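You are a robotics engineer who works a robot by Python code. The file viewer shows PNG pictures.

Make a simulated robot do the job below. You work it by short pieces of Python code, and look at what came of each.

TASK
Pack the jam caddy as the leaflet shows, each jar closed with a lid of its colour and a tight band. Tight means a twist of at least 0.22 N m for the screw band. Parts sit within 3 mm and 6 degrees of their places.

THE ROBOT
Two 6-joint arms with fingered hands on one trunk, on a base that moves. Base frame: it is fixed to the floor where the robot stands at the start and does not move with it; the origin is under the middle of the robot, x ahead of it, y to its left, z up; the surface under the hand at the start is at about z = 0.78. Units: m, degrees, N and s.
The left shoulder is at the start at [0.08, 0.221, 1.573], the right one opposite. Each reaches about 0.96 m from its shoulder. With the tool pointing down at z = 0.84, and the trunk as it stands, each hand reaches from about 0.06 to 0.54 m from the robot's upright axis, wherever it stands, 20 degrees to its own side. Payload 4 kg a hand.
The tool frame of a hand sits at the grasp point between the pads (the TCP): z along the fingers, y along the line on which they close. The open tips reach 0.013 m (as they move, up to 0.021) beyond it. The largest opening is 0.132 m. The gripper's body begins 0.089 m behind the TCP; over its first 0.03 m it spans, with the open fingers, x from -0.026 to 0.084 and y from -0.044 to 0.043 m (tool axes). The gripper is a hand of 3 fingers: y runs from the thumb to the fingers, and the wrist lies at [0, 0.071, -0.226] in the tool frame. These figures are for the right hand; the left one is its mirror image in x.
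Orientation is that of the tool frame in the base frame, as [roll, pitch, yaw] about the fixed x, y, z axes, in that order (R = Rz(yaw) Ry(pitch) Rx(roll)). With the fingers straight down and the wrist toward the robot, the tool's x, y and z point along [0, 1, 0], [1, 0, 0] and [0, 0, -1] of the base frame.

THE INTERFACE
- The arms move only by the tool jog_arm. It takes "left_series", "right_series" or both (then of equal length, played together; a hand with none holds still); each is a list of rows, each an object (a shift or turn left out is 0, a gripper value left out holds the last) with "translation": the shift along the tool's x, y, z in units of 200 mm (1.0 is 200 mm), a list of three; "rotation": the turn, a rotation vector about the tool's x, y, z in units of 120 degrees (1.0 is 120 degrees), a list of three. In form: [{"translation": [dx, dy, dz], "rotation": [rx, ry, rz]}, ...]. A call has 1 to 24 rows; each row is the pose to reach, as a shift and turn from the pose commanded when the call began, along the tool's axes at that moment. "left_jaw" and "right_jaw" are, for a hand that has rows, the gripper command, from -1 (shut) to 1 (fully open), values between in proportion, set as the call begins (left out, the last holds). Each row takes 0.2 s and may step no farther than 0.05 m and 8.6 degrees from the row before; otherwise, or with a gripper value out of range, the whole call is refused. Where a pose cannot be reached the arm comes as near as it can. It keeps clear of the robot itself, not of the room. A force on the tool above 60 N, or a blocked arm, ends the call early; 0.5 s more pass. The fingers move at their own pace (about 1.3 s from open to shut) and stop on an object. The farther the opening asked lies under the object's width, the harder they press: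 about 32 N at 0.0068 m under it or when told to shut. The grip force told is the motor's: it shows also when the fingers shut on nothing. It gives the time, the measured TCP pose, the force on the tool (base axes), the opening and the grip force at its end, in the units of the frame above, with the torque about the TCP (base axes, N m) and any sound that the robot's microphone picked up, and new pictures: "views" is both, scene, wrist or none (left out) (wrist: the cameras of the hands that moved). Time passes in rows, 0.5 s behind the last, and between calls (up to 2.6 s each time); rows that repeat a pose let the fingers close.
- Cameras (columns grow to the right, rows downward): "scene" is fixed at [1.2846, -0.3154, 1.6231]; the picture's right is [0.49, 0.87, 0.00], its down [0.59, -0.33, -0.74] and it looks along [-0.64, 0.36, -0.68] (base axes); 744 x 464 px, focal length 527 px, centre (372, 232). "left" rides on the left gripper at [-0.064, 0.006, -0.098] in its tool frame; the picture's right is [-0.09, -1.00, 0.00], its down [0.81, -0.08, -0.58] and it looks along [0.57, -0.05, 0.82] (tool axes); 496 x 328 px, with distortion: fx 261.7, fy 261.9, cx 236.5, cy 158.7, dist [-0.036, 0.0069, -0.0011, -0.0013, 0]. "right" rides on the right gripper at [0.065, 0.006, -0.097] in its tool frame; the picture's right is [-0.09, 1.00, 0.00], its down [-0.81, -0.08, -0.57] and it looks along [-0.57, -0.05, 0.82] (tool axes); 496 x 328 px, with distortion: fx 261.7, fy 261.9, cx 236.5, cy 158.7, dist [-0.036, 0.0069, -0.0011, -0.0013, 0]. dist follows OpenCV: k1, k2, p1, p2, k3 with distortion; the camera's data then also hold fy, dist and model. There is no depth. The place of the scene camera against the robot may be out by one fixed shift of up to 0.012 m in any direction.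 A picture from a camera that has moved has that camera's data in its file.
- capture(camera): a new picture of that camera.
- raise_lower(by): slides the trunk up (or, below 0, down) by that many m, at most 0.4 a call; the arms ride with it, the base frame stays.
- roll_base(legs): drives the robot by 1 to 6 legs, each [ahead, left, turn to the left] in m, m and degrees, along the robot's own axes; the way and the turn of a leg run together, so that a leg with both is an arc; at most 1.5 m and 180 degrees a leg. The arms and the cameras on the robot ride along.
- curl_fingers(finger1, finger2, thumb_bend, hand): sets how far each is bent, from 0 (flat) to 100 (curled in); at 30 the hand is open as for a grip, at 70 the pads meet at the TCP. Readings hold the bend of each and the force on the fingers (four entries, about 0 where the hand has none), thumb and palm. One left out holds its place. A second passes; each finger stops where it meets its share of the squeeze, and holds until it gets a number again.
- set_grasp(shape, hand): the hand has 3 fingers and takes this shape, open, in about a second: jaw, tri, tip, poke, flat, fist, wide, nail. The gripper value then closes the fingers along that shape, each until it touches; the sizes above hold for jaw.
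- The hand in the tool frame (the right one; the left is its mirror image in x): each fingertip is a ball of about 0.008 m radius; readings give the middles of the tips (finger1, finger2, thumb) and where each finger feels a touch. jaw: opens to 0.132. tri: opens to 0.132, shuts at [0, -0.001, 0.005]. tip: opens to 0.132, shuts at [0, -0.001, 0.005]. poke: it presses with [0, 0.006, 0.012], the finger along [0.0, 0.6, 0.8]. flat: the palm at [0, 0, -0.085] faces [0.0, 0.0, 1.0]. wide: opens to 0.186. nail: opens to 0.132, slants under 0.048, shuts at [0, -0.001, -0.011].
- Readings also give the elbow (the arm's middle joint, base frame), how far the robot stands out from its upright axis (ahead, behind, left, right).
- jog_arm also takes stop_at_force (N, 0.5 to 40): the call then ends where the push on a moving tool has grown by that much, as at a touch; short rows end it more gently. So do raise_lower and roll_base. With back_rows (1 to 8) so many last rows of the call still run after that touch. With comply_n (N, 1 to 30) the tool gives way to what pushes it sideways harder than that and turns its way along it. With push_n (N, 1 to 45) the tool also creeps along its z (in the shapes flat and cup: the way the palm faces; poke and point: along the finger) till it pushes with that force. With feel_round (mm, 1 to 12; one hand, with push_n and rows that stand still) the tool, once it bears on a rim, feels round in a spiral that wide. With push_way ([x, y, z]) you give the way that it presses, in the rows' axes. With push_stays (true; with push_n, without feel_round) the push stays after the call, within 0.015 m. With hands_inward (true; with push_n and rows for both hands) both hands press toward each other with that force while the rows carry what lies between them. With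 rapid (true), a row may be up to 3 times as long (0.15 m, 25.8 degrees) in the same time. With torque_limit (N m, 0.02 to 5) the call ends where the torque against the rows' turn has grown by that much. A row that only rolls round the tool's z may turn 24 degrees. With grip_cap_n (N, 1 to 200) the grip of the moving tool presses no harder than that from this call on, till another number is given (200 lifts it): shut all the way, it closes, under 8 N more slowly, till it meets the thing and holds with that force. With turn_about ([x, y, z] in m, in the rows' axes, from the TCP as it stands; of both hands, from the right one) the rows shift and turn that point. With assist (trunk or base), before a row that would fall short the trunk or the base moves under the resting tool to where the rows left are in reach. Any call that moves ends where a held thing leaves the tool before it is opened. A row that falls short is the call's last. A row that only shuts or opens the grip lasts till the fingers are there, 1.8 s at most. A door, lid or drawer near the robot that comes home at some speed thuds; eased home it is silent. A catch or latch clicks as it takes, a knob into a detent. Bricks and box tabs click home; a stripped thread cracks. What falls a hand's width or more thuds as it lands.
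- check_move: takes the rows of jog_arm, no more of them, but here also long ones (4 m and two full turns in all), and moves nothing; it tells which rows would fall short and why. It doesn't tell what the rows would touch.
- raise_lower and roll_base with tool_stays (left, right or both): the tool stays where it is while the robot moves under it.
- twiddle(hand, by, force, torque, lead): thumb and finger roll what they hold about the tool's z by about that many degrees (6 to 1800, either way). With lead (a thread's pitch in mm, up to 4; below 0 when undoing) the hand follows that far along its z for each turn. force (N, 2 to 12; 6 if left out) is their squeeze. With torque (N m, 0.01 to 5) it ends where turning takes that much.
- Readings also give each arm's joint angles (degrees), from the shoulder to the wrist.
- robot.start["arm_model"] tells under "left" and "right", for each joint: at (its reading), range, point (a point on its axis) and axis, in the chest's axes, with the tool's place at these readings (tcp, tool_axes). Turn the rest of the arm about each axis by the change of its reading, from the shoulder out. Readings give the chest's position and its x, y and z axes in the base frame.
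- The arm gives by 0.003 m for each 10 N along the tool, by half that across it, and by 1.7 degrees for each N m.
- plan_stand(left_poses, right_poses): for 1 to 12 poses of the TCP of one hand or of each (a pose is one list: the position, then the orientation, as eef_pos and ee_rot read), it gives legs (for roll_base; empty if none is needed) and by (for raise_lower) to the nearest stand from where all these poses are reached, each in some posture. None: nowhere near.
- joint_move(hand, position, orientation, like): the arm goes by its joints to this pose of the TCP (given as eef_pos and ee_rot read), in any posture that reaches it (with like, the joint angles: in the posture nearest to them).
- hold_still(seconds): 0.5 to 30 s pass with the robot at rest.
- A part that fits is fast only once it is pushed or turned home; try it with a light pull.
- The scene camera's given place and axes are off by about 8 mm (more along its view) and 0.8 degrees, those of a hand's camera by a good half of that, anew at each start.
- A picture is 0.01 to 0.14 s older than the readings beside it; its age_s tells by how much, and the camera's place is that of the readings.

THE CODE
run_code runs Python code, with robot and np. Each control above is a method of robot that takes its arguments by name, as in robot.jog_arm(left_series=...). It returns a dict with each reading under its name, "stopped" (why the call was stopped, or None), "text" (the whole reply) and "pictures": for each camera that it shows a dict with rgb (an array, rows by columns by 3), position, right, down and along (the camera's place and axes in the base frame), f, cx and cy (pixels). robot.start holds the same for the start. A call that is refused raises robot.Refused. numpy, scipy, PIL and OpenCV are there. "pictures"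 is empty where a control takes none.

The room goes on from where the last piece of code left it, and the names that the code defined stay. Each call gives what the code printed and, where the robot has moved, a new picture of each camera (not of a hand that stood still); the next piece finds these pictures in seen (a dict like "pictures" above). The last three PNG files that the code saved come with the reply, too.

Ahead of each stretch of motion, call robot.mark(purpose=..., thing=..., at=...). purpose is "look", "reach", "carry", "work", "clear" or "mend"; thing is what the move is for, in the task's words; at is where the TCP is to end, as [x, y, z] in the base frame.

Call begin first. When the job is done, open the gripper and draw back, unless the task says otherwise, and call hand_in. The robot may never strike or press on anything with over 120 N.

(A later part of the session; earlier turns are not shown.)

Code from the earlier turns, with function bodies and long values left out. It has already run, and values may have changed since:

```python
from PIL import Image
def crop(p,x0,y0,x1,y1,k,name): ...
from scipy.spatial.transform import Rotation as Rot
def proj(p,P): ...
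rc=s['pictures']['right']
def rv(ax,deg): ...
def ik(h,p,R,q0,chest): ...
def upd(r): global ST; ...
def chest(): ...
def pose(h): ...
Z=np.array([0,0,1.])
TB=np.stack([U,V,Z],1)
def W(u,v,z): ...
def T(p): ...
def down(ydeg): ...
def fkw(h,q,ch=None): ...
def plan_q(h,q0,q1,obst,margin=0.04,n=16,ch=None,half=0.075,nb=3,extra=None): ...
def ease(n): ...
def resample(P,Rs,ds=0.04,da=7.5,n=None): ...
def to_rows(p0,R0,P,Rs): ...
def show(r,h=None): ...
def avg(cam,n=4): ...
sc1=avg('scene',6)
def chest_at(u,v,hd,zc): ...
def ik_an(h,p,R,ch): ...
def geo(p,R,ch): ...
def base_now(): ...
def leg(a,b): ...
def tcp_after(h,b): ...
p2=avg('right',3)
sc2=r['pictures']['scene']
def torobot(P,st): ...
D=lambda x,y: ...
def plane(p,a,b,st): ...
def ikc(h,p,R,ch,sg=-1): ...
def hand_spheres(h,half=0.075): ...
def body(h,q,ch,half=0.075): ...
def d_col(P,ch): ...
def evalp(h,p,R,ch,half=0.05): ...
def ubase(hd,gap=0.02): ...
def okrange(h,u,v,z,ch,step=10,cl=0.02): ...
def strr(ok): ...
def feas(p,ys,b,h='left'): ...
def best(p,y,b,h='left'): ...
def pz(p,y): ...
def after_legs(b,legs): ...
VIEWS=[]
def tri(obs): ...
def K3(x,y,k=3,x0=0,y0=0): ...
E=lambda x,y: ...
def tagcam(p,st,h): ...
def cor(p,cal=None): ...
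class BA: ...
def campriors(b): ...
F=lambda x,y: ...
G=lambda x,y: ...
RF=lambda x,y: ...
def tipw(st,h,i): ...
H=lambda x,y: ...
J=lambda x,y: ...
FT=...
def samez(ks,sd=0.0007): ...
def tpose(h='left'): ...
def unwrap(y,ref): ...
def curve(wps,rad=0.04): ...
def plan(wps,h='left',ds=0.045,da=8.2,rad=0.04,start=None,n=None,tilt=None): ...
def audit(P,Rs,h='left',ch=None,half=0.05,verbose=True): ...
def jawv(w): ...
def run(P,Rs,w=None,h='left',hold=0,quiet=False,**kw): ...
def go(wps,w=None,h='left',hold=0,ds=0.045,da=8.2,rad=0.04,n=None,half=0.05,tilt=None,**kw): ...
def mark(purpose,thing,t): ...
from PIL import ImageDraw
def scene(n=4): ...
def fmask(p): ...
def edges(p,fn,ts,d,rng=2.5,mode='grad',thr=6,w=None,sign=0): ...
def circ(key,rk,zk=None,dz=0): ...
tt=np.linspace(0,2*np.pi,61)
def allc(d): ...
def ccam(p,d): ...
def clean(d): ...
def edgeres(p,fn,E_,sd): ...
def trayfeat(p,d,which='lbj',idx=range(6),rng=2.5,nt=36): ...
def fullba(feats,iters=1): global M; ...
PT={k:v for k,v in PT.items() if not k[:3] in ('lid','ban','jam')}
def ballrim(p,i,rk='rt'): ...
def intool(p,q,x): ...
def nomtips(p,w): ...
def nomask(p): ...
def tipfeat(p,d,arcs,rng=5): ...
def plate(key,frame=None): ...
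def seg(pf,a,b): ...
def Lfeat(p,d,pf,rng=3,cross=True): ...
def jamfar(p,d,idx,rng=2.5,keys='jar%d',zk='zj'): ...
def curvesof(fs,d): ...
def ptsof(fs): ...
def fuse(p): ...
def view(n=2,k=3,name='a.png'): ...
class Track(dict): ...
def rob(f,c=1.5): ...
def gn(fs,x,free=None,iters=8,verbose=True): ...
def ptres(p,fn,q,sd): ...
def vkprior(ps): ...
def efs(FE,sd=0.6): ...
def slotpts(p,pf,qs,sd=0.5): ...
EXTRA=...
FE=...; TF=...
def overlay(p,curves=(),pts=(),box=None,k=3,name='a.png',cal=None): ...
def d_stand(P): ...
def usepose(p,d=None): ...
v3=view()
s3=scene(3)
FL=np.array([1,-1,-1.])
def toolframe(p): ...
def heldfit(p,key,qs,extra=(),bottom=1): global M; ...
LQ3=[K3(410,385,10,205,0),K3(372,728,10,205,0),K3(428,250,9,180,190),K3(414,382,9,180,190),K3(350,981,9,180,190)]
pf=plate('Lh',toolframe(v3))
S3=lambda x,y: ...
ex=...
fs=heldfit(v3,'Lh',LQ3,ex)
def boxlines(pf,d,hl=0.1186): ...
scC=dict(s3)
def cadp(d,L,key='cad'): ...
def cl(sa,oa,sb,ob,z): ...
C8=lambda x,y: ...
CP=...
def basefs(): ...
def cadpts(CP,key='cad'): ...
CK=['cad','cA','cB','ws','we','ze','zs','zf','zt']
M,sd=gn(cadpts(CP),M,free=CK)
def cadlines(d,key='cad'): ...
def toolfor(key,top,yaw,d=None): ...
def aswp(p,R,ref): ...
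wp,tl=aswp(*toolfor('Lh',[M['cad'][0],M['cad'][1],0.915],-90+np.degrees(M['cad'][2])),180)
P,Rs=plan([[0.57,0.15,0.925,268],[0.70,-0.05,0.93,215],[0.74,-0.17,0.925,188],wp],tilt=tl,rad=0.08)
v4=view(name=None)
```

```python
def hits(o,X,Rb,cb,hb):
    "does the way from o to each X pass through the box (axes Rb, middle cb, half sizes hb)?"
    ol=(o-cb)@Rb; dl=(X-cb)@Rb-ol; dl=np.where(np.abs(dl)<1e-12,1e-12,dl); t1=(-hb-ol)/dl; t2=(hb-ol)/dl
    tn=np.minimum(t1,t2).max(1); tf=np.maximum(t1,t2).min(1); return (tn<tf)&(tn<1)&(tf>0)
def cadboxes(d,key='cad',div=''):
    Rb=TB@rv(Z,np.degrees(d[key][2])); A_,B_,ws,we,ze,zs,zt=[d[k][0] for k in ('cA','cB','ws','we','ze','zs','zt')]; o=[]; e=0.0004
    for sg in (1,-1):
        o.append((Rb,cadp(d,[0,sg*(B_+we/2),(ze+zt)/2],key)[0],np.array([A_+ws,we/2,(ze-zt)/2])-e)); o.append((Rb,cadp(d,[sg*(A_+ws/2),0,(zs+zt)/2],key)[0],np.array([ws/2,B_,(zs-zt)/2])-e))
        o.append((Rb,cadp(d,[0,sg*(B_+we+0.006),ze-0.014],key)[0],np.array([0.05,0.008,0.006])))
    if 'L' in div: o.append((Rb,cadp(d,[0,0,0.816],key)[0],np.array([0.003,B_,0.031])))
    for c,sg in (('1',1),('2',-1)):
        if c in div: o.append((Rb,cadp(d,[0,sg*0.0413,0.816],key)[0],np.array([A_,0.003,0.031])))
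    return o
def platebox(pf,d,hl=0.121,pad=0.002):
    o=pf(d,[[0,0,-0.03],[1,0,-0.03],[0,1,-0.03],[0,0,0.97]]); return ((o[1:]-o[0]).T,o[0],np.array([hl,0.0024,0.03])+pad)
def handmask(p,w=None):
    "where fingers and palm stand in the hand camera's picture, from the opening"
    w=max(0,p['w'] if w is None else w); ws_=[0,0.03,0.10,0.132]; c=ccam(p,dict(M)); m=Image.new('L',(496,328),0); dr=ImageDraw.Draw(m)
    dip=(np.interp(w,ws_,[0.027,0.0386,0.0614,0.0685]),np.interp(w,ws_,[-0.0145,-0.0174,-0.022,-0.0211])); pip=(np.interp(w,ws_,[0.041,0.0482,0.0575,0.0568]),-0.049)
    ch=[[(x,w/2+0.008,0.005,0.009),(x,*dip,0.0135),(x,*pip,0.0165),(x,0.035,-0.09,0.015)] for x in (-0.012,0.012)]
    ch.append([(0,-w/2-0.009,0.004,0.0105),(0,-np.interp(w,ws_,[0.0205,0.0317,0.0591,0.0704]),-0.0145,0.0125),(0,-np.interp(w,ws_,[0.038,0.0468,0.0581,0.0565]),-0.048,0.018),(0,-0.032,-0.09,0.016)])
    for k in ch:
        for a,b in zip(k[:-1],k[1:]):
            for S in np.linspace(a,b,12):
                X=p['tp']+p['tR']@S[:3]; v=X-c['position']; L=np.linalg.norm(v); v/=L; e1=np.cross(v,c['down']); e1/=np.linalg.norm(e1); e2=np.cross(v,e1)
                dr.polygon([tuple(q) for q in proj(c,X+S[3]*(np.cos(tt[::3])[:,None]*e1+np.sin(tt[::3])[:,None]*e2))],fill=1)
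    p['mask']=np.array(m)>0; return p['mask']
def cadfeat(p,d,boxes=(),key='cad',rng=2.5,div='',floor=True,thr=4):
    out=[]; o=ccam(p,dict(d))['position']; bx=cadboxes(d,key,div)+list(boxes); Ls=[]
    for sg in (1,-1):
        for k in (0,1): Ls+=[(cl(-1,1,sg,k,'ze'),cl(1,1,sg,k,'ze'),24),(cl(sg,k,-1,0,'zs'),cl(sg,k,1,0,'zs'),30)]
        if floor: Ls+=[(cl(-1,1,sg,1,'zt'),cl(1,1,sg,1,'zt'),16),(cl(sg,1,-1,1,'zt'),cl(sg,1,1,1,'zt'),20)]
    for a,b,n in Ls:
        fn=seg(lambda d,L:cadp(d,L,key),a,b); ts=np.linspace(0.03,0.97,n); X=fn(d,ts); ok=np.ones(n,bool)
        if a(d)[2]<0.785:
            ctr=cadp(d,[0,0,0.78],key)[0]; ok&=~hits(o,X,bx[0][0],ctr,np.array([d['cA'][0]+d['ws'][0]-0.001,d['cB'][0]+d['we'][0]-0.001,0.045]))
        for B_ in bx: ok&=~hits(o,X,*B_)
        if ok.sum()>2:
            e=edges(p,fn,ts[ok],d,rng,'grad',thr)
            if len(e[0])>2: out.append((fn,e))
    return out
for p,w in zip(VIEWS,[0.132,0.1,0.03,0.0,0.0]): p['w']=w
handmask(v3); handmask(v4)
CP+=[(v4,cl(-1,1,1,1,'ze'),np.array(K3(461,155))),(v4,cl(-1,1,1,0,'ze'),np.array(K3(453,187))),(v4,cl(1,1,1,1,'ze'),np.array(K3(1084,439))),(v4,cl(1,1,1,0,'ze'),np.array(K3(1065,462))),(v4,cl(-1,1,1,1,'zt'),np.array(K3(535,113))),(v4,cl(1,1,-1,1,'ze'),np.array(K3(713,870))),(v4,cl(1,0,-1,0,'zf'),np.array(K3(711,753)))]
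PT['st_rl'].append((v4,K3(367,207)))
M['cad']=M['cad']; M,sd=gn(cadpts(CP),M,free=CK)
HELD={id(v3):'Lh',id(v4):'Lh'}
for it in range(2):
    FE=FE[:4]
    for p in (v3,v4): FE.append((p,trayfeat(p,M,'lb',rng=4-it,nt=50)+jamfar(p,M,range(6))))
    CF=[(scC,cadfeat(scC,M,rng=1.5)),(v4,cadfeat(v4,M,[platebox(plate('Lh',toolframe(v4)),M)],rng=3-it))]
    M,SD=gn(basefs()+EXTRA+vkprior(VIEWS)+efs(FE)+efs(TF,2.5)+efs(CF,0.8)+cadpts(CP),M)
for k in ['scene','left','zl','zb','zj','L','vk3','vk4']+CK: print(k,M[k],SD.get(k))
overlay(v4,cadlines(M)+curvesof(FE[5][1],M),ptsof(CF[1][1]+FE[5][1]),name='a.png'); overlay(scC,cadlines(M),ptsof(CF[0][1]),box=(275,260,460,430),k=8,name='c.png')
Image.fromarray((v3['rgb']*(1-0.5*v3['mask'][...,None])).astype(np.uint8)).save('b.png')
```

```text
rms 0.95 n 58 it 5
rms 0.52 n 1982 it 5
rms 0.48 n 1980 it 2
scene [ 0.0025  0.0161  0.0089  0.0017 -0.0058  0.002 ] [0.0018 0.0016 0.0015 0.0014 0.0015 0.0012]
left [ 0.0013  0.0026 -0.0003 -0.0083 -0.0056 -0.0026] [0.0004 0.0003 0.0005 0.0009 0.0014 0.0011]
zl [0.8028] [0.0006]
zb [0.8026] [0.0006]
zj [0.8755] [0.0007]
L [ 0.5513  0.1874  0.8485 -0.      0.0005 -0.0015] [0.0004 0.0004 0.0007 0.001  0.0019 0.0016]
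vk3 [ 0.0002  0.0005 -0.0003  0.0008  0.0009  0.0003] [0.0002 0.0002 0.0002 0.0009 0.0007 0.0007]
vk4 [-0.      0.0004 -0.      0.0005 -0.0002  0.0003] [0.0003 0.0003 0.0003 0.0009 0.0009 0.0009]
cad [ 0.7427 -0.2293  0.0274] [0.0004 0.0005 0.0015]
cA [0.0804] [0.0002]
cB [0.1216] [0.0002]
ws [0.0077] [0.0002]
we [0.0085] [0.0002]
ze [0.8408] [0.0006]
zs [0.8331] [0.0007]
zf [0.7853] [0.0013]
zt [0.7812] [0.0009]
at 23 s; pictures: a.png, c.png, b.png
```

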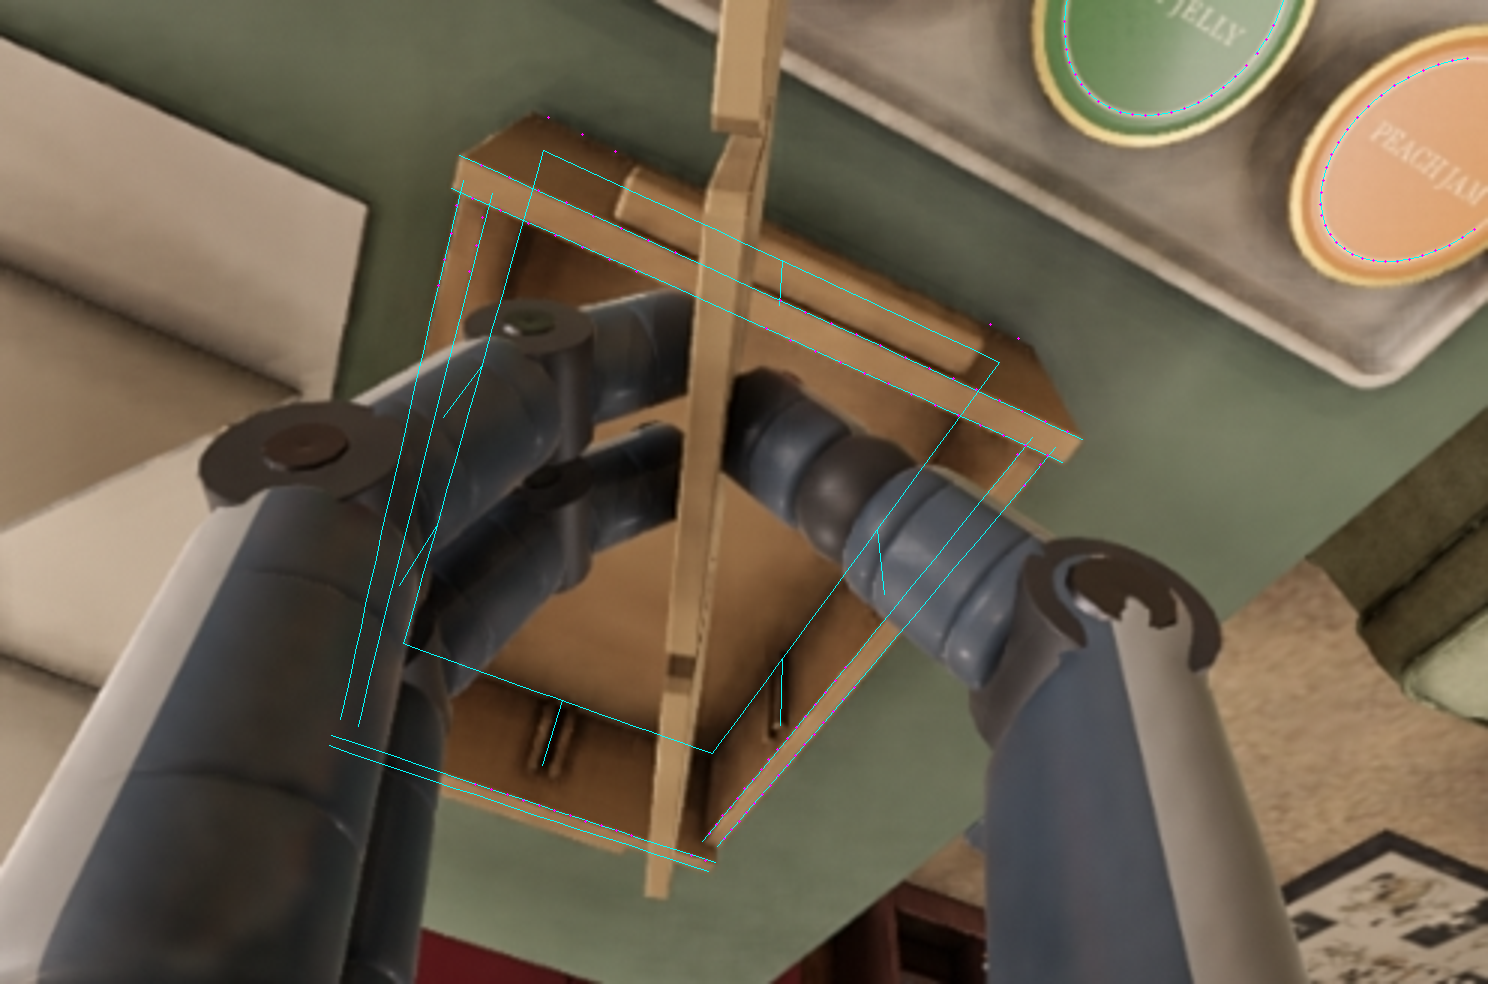

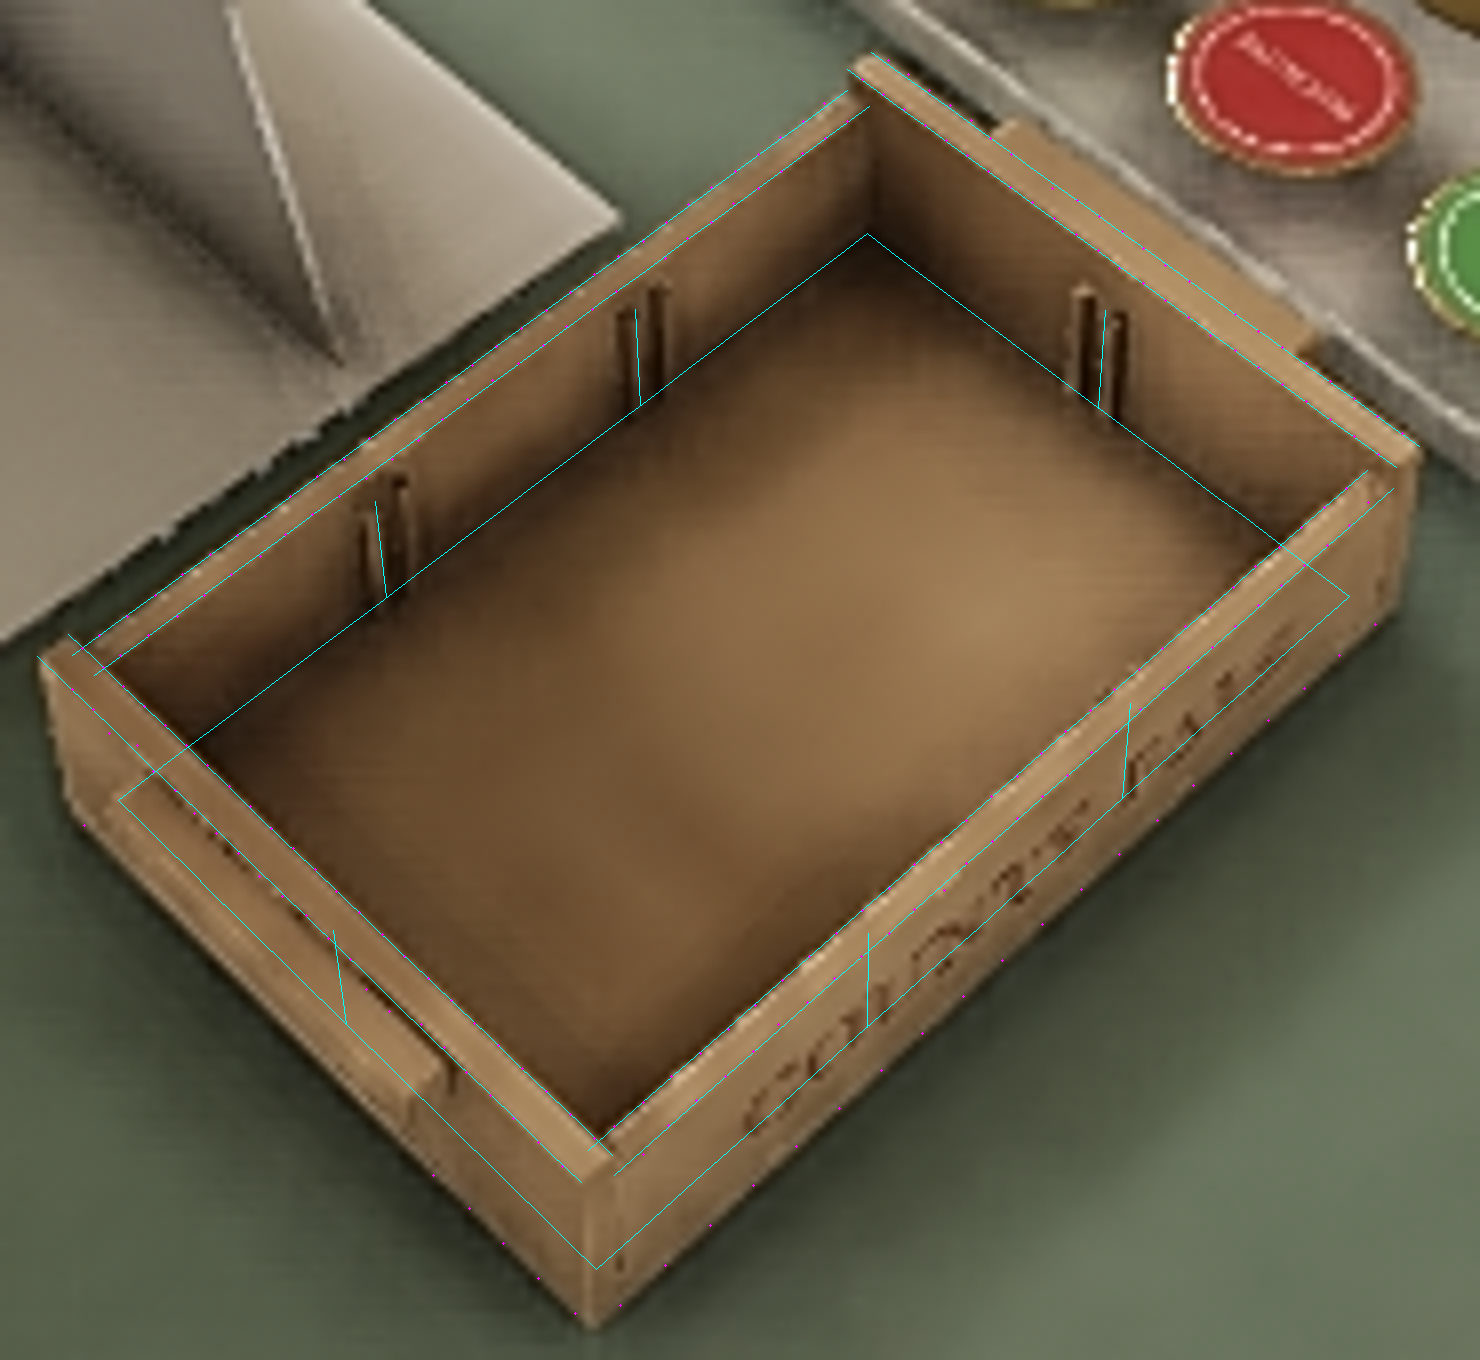

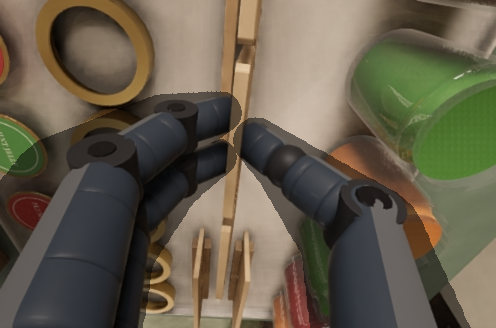

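```python
usepose(v4)
wp,tl=aswp(*toolfor('Lh',[M['cad'][0],M['cad'][1],0.907],-90+np.degrees(M['cad'][2])),180); print(wp,np.degrees(tl))
r=go([[0.741,-0.20,0.922,183.5],wp],tilt=tl,rad=0.03,half=0.03,ds=0.04)
v5=view(name=None); handmask(v5); s5=scene(3)
overlay(v5,cadlines(M)+boxlines(plate('Lh',toolframe(v5)),M),name='a.png')
overlay(s5,cadlines(M)+boxlines(plate('Lh',toolframe(v5)),M),box=(275,240,460,430),k=7,name='b.png')
```

```text
[np.float64(0.7429977883337553), np.float64(-0.2280951811565247), np.float64(0.896787635883571), np.float64(181.44903358662327)] [-5.9695 -0.1446  0.0075]
audit n=6 stretch 0.652 jointmargin 19 bend>=49 stand 0.067 column 0.134 jump 6 ok
left T [ 0.7437 -0.2279  0.8969] z [-0.104 -0.004 -0.995] yaw -178.9 F [0.9, -0.5, 0.1] M [-0.01, 0.0, -0.01] w 0.0014 g 32.3 q [30.3, 16.2, 0.0, 64.5, -15.2, -49.4, -152.2]
t 25.0 stopped: None []
   err mm [0.7 0.2 0.1] chest z 1.5719
view 5
at 25 s; pictures: scene, left, a.png, b.png
```

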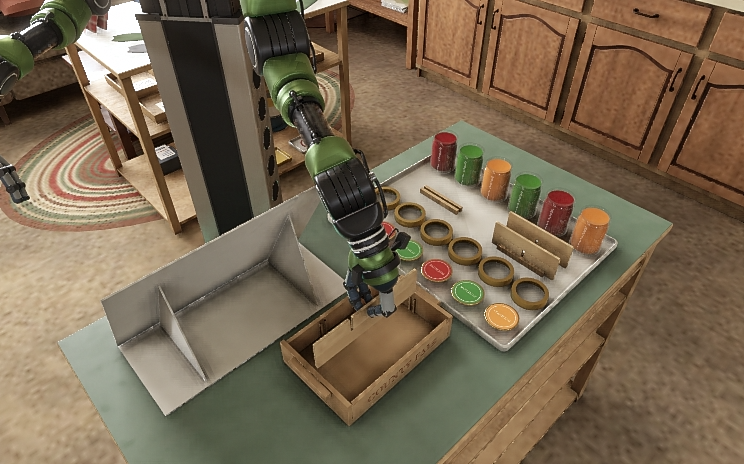

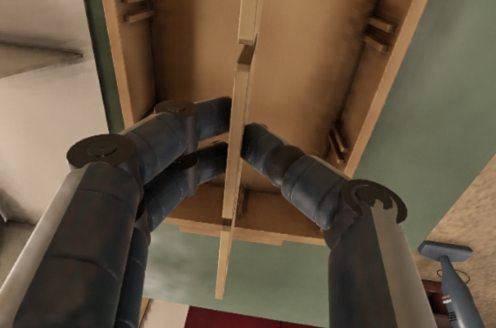

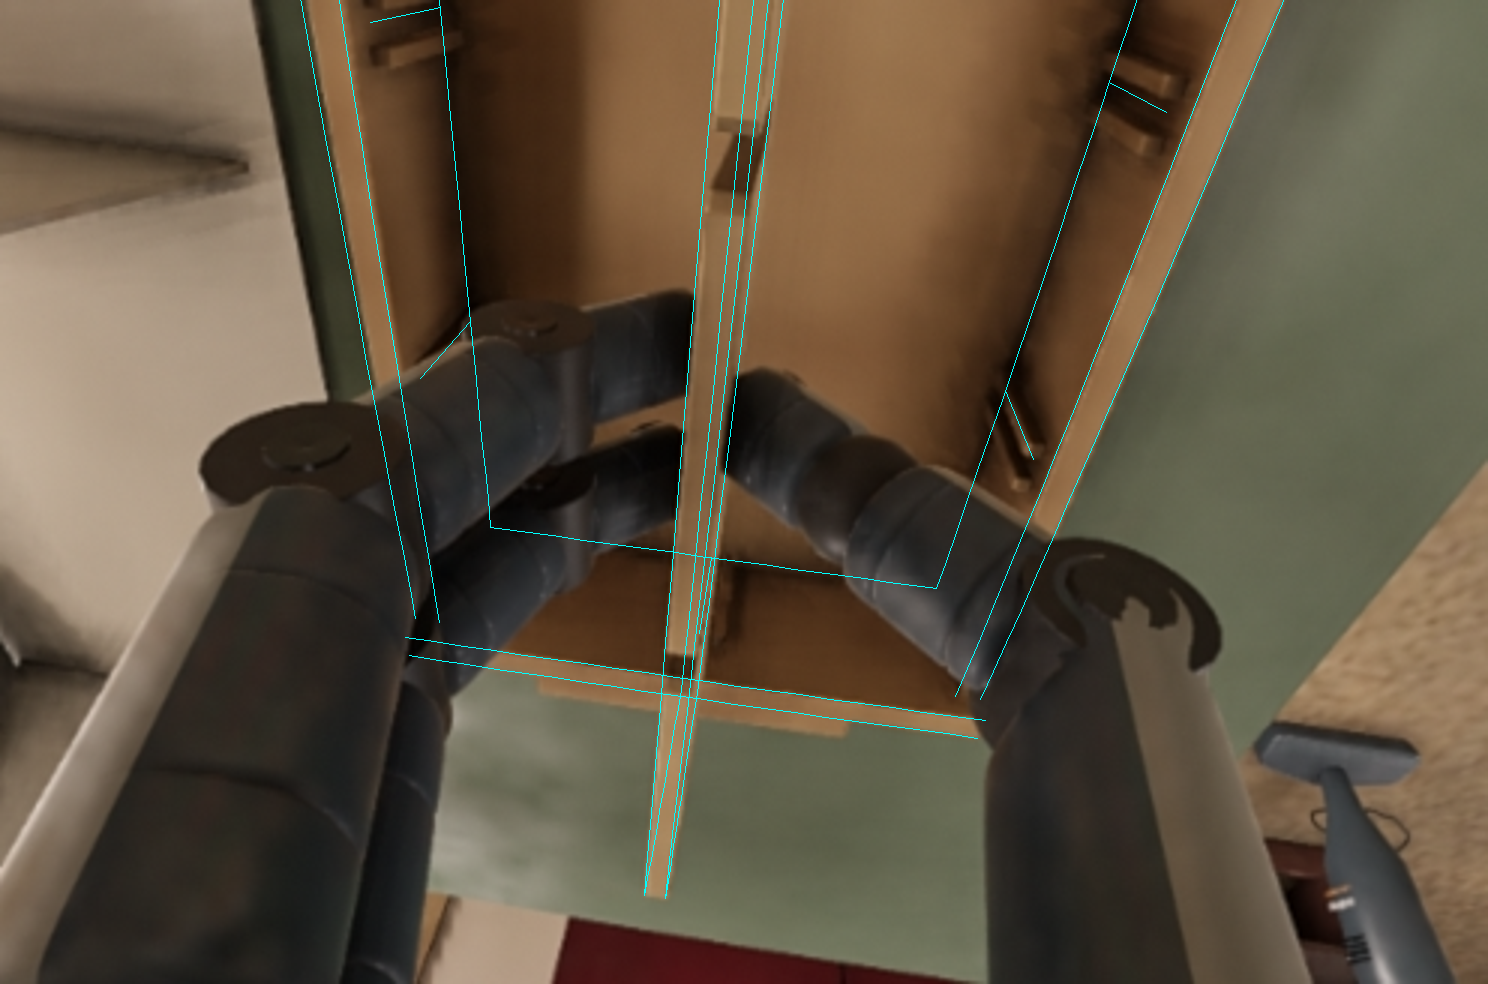

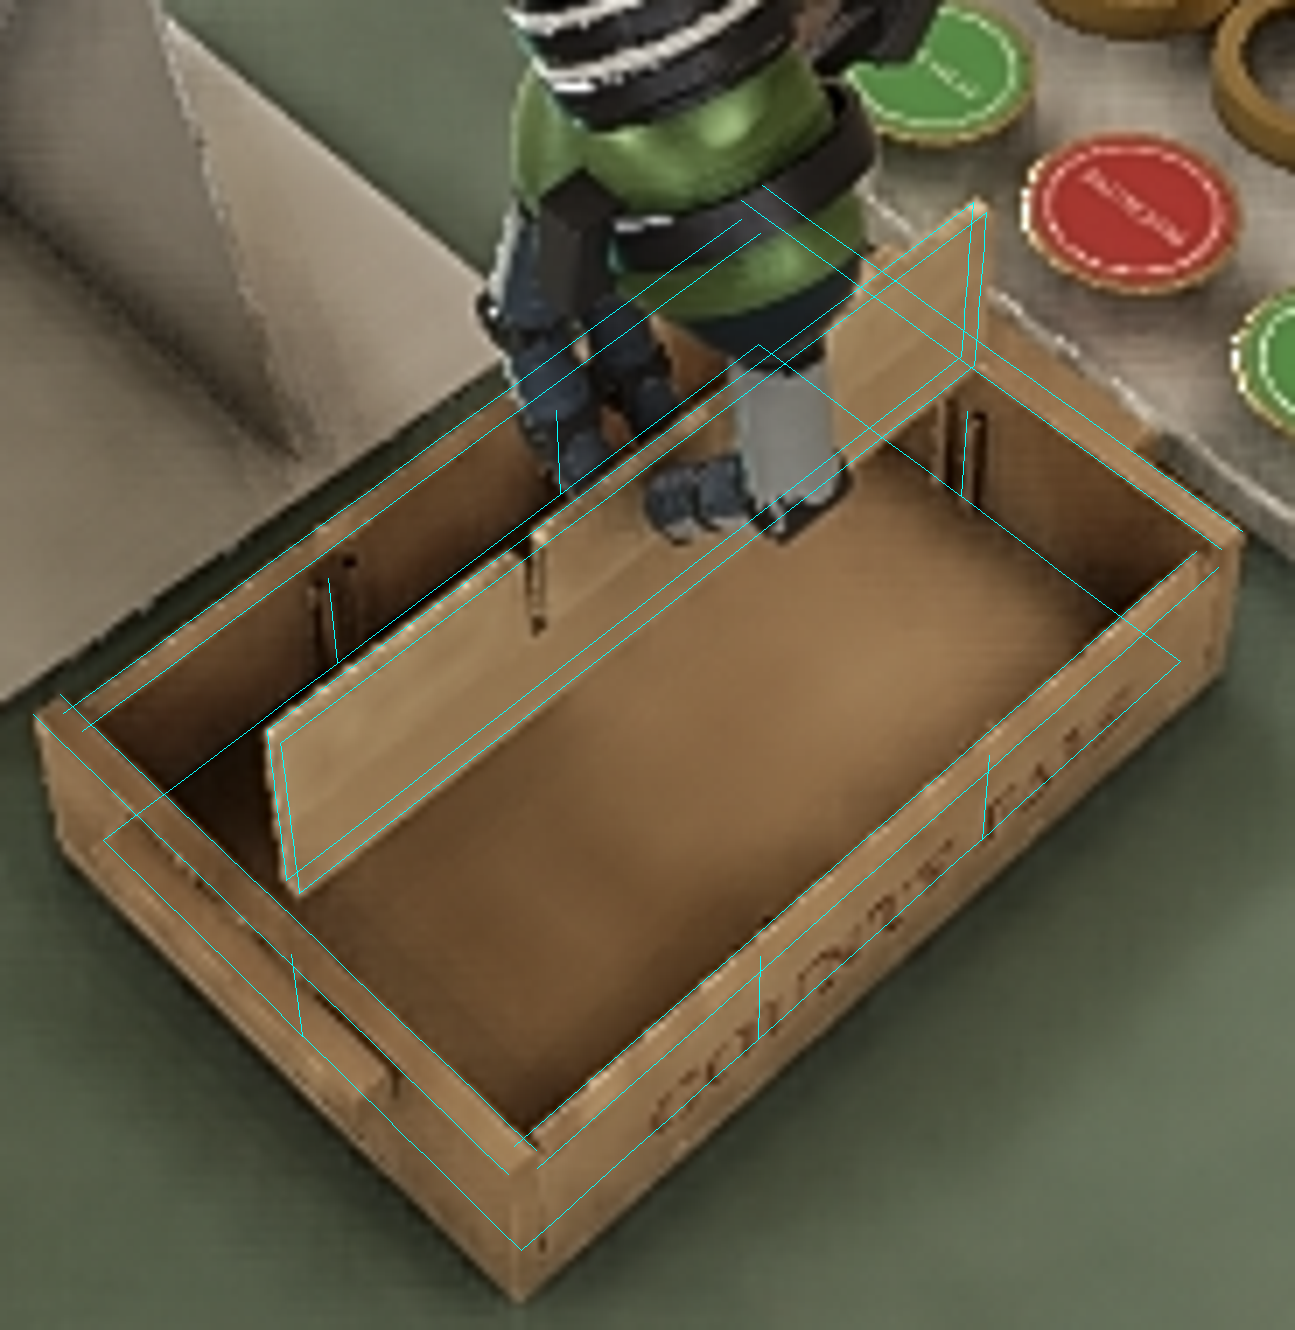

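```python
M['rib']=np.array([0.0065,0.0783,0.826,0.0413])
def ribpt(sa,sb,k): return lambda d:[sa*d['rib'][1],sb*d['rib'][3]+k*d['rib'][0],d['rib'][2]]
CP+=[(v5,ribpt(1,1,1),np.array(K3(1175,83))),(v5,ribpt(1,1,-1),np.array(K3(1152,144))),(v5,ribpt(-1,1,-1),np.array(K3(379,58))),(v5,ribpt(1,-1,1),np.array(K3(1037,450))),(v5,ribpt(1,-1,-1),np.array(K3(1021,484))),
     (scC,ribpt(-1,1,-1),C8(627,305)),(scC,ribpt(-1,1,1),C8(657,281)),(scC,ribpt(-1,-1,-1),C8(368,502)),(scC,ribpt(-1,-1,1),C8(398,472))]
CF.append((v5,cadfeat(v5,M,[platebox(plate('Lh',toolframe(v5)),M)],rng=2.5)))
M,SD=gn(basefs()+EXTRA+vkprior(VIEWS)+efs(FE)+efs(TF,2.5)+efs(CF,0.8)+cadpts(CP),M)
for k in ['left','vk5','rib']+CK: print(k,M[k],SD.get(k))
def incad(X,key='cad'):
    c=M[key]; t=T(np.atleast_2d(X))-[c[0],c[1],0]; return t@rv(Z,np.degrees(c[2]))
pf=plate('Lh',toolframe(v5)); print(incad(pf(M,[[0.12,0,-0.06],[-0.12,0,-0.06],[0,0,0]]))*1000)
usepose(v5)
wp,tl=aswp(*toolfor('Lh',[M['cad'][0],M['cad'][1],0.843],-90+np.degrees(M['cad'][2])),180)
w0=list(wp); w0[2]=tpose()[2]-0.004
r=go([w0,wp],tilt=tl,rad=0.003,half=0.03,ds=0.008,stop_at_force=4)
print(r['text'][:200])
v6=view(name=None); handmask(v6)
overlay(v6,cadlines(M)+boxlines(plate('Lh',toolframe(v6)),M),name='a.png')
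print(incad(plate('Lh',toolframe(v6))(M,[[0.12,0,-0.06],[-0.12,0,-0.06],[0,0,0]]))*1000)
```

```text
rms 0.48 n 2067 it 2
left [ 0.0012  0.0026 -0.0002 -0.0079 -0.0054 -0.0027] [0.0004 0.0003 0.0005 0.0008 0.0014 0.001 ]
vk5 [-0.0001 -0.0002  0.0002  0.0003  0.0002 -0.0004] [0.0003 0.0003 0.0003 0.001  0.001  0.0009]
rib [0.0055 0.0774 0.8275 0.0413] [0.0002 0.0005 0.0011 0.0003]
cad [ 0.7429 -0.2292  0.0283] [0.0003 0.0004 0.0013]
cA [0.0804] [0.0002]
cB [0.1216] [0.0002]
ws [0.0076] [0.0001]
we [0.0084] [0.0002]
ze [0.8407] [0.0006]
zs [0.8325] [0.0007]
zf [0.785] [0.0013]
zt [0.7808] [0.0009]
[[  -0.3792 -120.125   847.9414]
 [   1.3201  119.8678  847.1928]
 [   0.5127    0.0583  907.5668]]
audit n=11 stretch 0.697 jointmargin 20 bend>=35 stand 0.034 column 0.145 jump 3 ok
left T [ 0.7433 -0.228   0.8385] z [-0.106 -0.003 -0.994] yaw -178.4 F [-0.2, 0.2, 1.5] M [-0.03, 0.03, -0.02] w 0.0016 g 32.5 q [30.2, 21.1, 0.0, 46.5, -19.8, -37.2, -145.8]
t 28.5 stopped: stopped in row 11 (left hand): the force on the tool changed by as much as was asked; the commanded pose now lies on the row's line, as far along as the tool got []
   err mm [ 0.1 -0.   5.7] chest z 1.5733
time_s: 28.5
left_eef_pos: [0.7763, -0.0428, 0.8385]
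left_ee_rot: [173.9, 0.0, -74.5]
left_force: [-0.2, 0.2, 1.5]
left_ft_torque: [-0.03, 0.03, -0.02]
left_width: 0.0016
left_gripper_force: 32.5
left
view 6
[[  -0.7705 -120.2294  788.588 ]
 [  -1.2791  119.7693  788.0172]
 [  -0.8847   -0.0871  848.3022]]
at 29 s; pictures: scene, left, a.png
```

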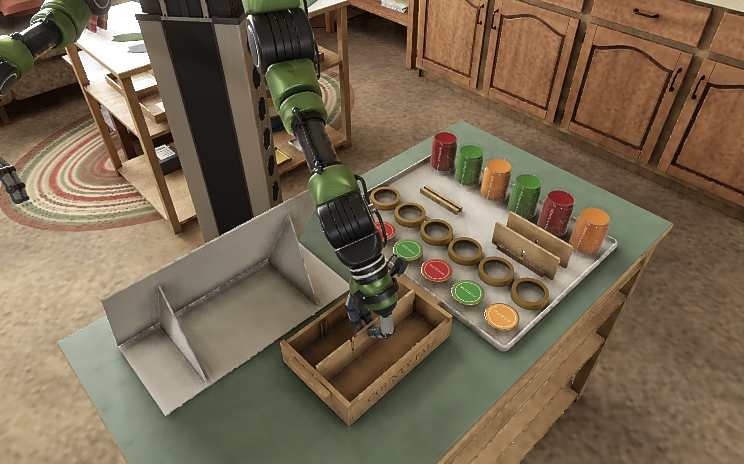

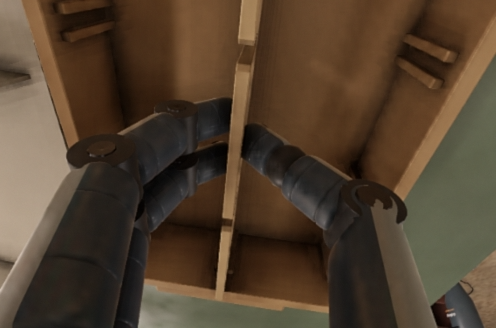

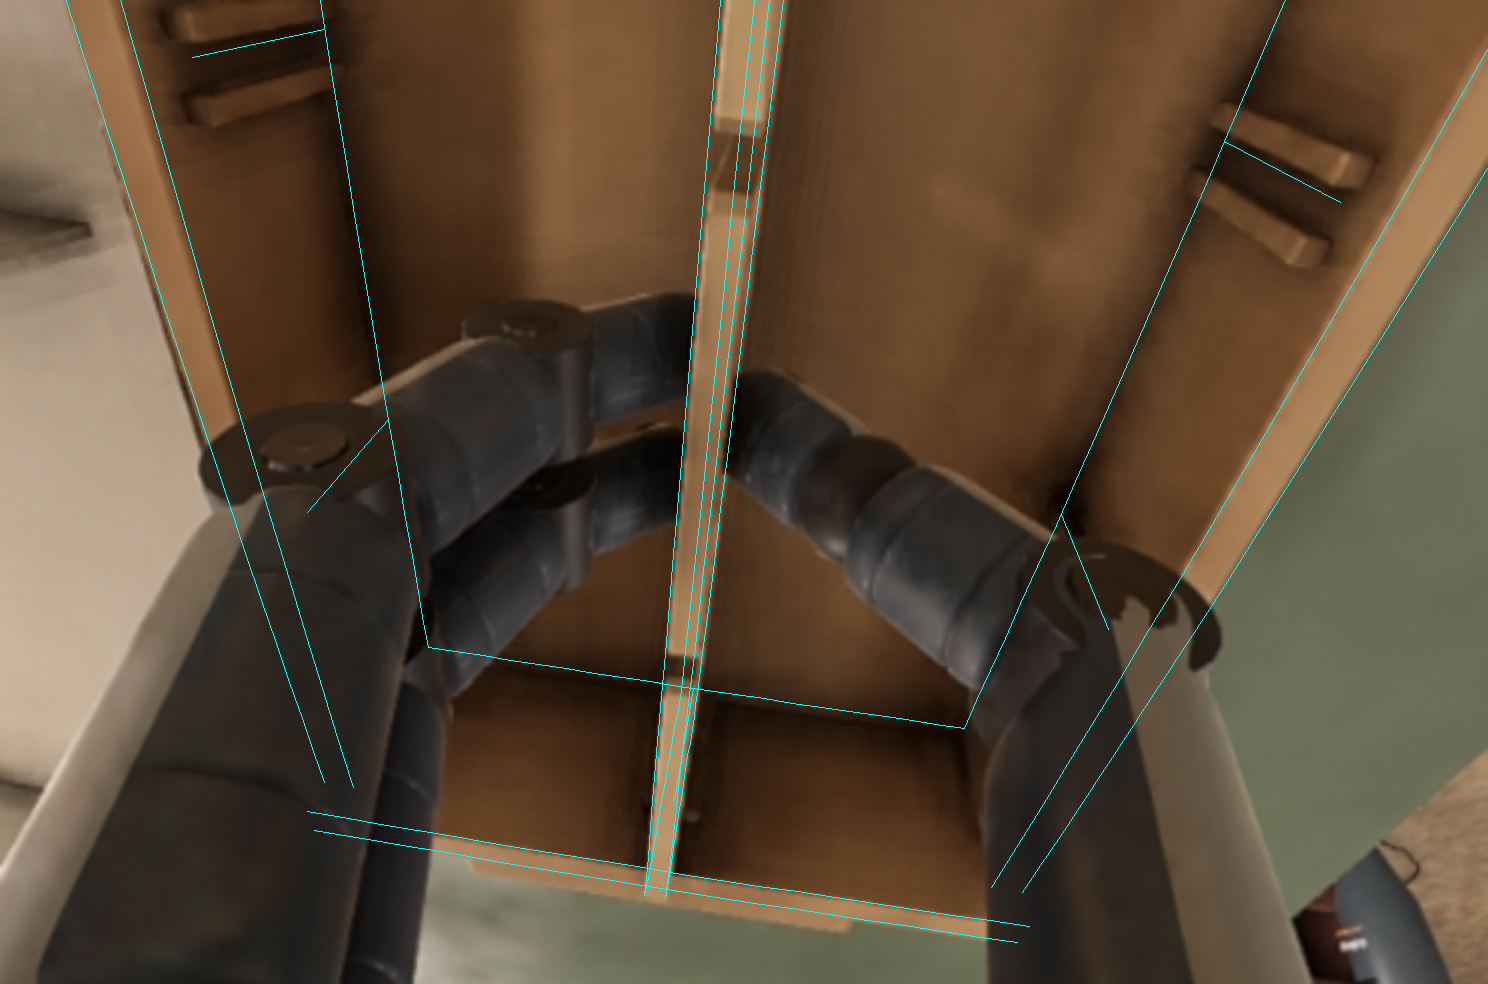

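```python
M['zf']=np.array([0.7882]); M['zg']=np.array([0.8275])
TL=np.radians([-6,0,0])
def scan(t,tilt=np.zeros(3),half=0.03,zs=np.arange(1.585,1.29,-0.02)):
    o=[]
    for zc in zs:
        ch=chest_at(*base_now(),zc); R=down(t[3])@Rot.from_rotvec(tilt).as_matrix(); q,a,b=evalp('left',W(*t[:3]),R,ch,half); o.append('  . ' if a==-1 or b<0.01 else '%3d '%min(99,a*1000))
    return ''.join(o)
print(' '*22+''.join('%4d'%(z*100) for z in np.arange(1.585,1.29,-0.02)))
for off in (-0.03,0.03):
    for nm,t,tl_ in [('pick1',[0.805+off,0.165,0.838,270],np.zeros(3)),('pick1 up',[0.805+off,0.165,0.92,270],np.zeros(3)),('pick2',[0.805+off,0.215,0.838,270],np.zeros(3)),('place1',[0.742+off,-0.188,0.838,271.6],TL),('place1 up',[0.742+off,-0.188,0.91,271.6],TL),('place2',[0.744+off,-0.27,0.838,271.6],TL),('place2 up',[0.744+off,-0.27,0.91,271.6],TL)]:
        print('%5.2f %-16s'%(off,nm),scan(t,tl_))
```

```text
158 156 154 152 150 148 146 144 142 140 138 136 134 132 130
-0.03 pick1              .   .   .   .  99  99  99  99  99  99  99  99  99  99  94 
-0.03 pick1 up          99  99  99  99  99  99  99  99  99  99  99  99  99  99  96 
-0.03 pick2              .   .   .   .   .  99  99  99  99  99  99  99  99  99  99 
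-0.03 place1            57  46  38  28  18   7  -2 -11 -20 -29 -35   .   .   .   . 
-0.03 place1 up         62  62  62  62  54  44  35   .   .   .   .   .   .   .   . 
-0.03 place2             .   .  53  43  30  18   7  -3 -12 -21   .   .   .   .   . 
-0.03 place2 up         64  64  64  64  62  52  41   .   .   .   .   .   .   .   . 
 0.03 pick1              .   .   .   .   .   .   .   .  99  99  99  99  99  96  92 
 0.03 pick1 up           .   .   .  99  99  99  99  99  99  99  99  99  99  97  94 
 0.03 pick2              .   .   .   .   .   .   .   .   .  99  99  99  99  99  99 
 0.03 place1             .   .   .  74  50  31  15   0 -13 -27 -38 -39 -38   .   . 
 0.03 place1 up         99  99  93  78  63  49  35  21   8   .   .   .   .   .   . 
 0.03 place2             .   .   .   .   .  62  38  20   3 -11 -23 -32 -40   .   . 
 0.03 place2 up          .   .  99  98  80  63  47  32  18   .   .   .   .   .   .
at 29 s; pictures: none, as the robot has not moved
```

```python
ZR=dict(translation=[0.0,0.0,0.0],rotation=[0.0,0.0,0.0])
def run(P,Rs,w=None,h='left',hold=0,quiet=False,pre=0,**kw):
    p0,R0=pose(h); rows=to_rows(p0,R0,P,Rs); rows=[ZR]*pre+rows+[rows[-1]]*hold
    a={h+'_series':rows}
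    if w is not None: a[h+'_jaw']=jawv(w)
    r=upd(robot.jog_arm(**a,**kw))
    if not quiet: show(r,h); print('   err mm',(1000*T(np.array(r[h+'_eef_pos'])-P[-1])).round(1),'chest z',r['chest position'][2])
    return r
def grip(w,**kw):
    r=upd(robot.jog_arm(left_series=[ZR],left_jaw=jawv(w),**kw)); show(r,'left'); print('   fingers',r['left_finger forces'],r['left_fingertips']); return r
def trunk(by,**kw):
    r=upd(robot.raise_lower(by=float(by),**kw)); show(r,'left'); print('   chest z',r['chest position'][2]); return r
def plan(wps,h='left',ds=0.045,da=8.2,rad=0.04,start=None,n=None,tilt=None):
    p0,R0=start or pose(h); y=T(R0[:,1]); s0=np.r_[T(p0),unwrap(np.degrees(np.arctan2(y[1],y[0])),wps[0][3])]
    Cv=curve([s0]+list(wps),rad); err=Rot.from_matrix(down(s0[3]).T@R0).as_rotvec(); tl=np.zeros(3) if tilt is None else np.array(tilt)
    L=np.r_[0,np.cumsum(np.linalg.norm(np.diff(Cv[:,:3],axis=0),axis=1)+np.abs(np.diff(Cv[:,3]))*0.002+1e-9)]; f=1-L/L[-1]
    return resample([W(*c[:3]) for c in Cv],[down(c[3])@Rot.from_rotvec(err*g+tl*(1-g)).as_matrix() for c,g in zip(Cv,f)],ds,da,n)
usepose(v6); t=tpose()
S1=(T(M['S1tn'])+T(M['S1tf']))/2; S2=(T(M['S2tn'])+T(M['S2tf']))/2; print(S1,S2,T(M['S1tn']),T(M['S1tf']),T(M['S2tn']),T(M['S2tf']))
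g1=[S1[0]-0.033,S1[1],0.838,270]
mark('reach','short divider',g1)
r=go([[t[0],t[1],0.905,t[3]+4],[0.76,-0.03,0.92,225],[g1[0],g1[1],0.912,270]],w=0.028,pre=1,half=0.03,rad=0.04)
v7=view(name=None); handmask(v7); s7=scene(2)
for k,S in (('S1',S1),('S2',S2)): M[k]=np.r_[S,0,0,0]
overlay(v7,boxlines(plate('S1'),M,0.078)+boxlines(plate('S2'),M,0.078),name='a.png'); overlay(s7,cadlines(M),box=(275,260,460,430),k=6,name='c.png')
```

```text
[0.8043 0.1646 0.8484] [0.8044 0.2142 0.8484] [0.7266 0.1646 0.8484] [0.882  0.1646 0.8483] [0.7262 0.214  0.8485] [0.8826 0.2145 0.8484]
audit n=14 stretch 0.700 jointmargin 26 bend>=39 stand 0.041 column 0.141 jump 11 ok
left T [0.7717 0.1663 0.9097] z [ 0. -0. -1.] yaw -89.9 F [-0.3, 0.1, -0.4] M [-0.01, 0.01, 0.01] w 0.0287 g 0.1 q [67.5, 31.2, 0.0, 42.3, -42.0, -66.3, -92.2]
t 33.0 stopped: None []
   err mm [ 0.4  1.7 -2.3] chest z 1.5722
view 7
at 33 s; pictures: scene, left, a.png, c.png
```

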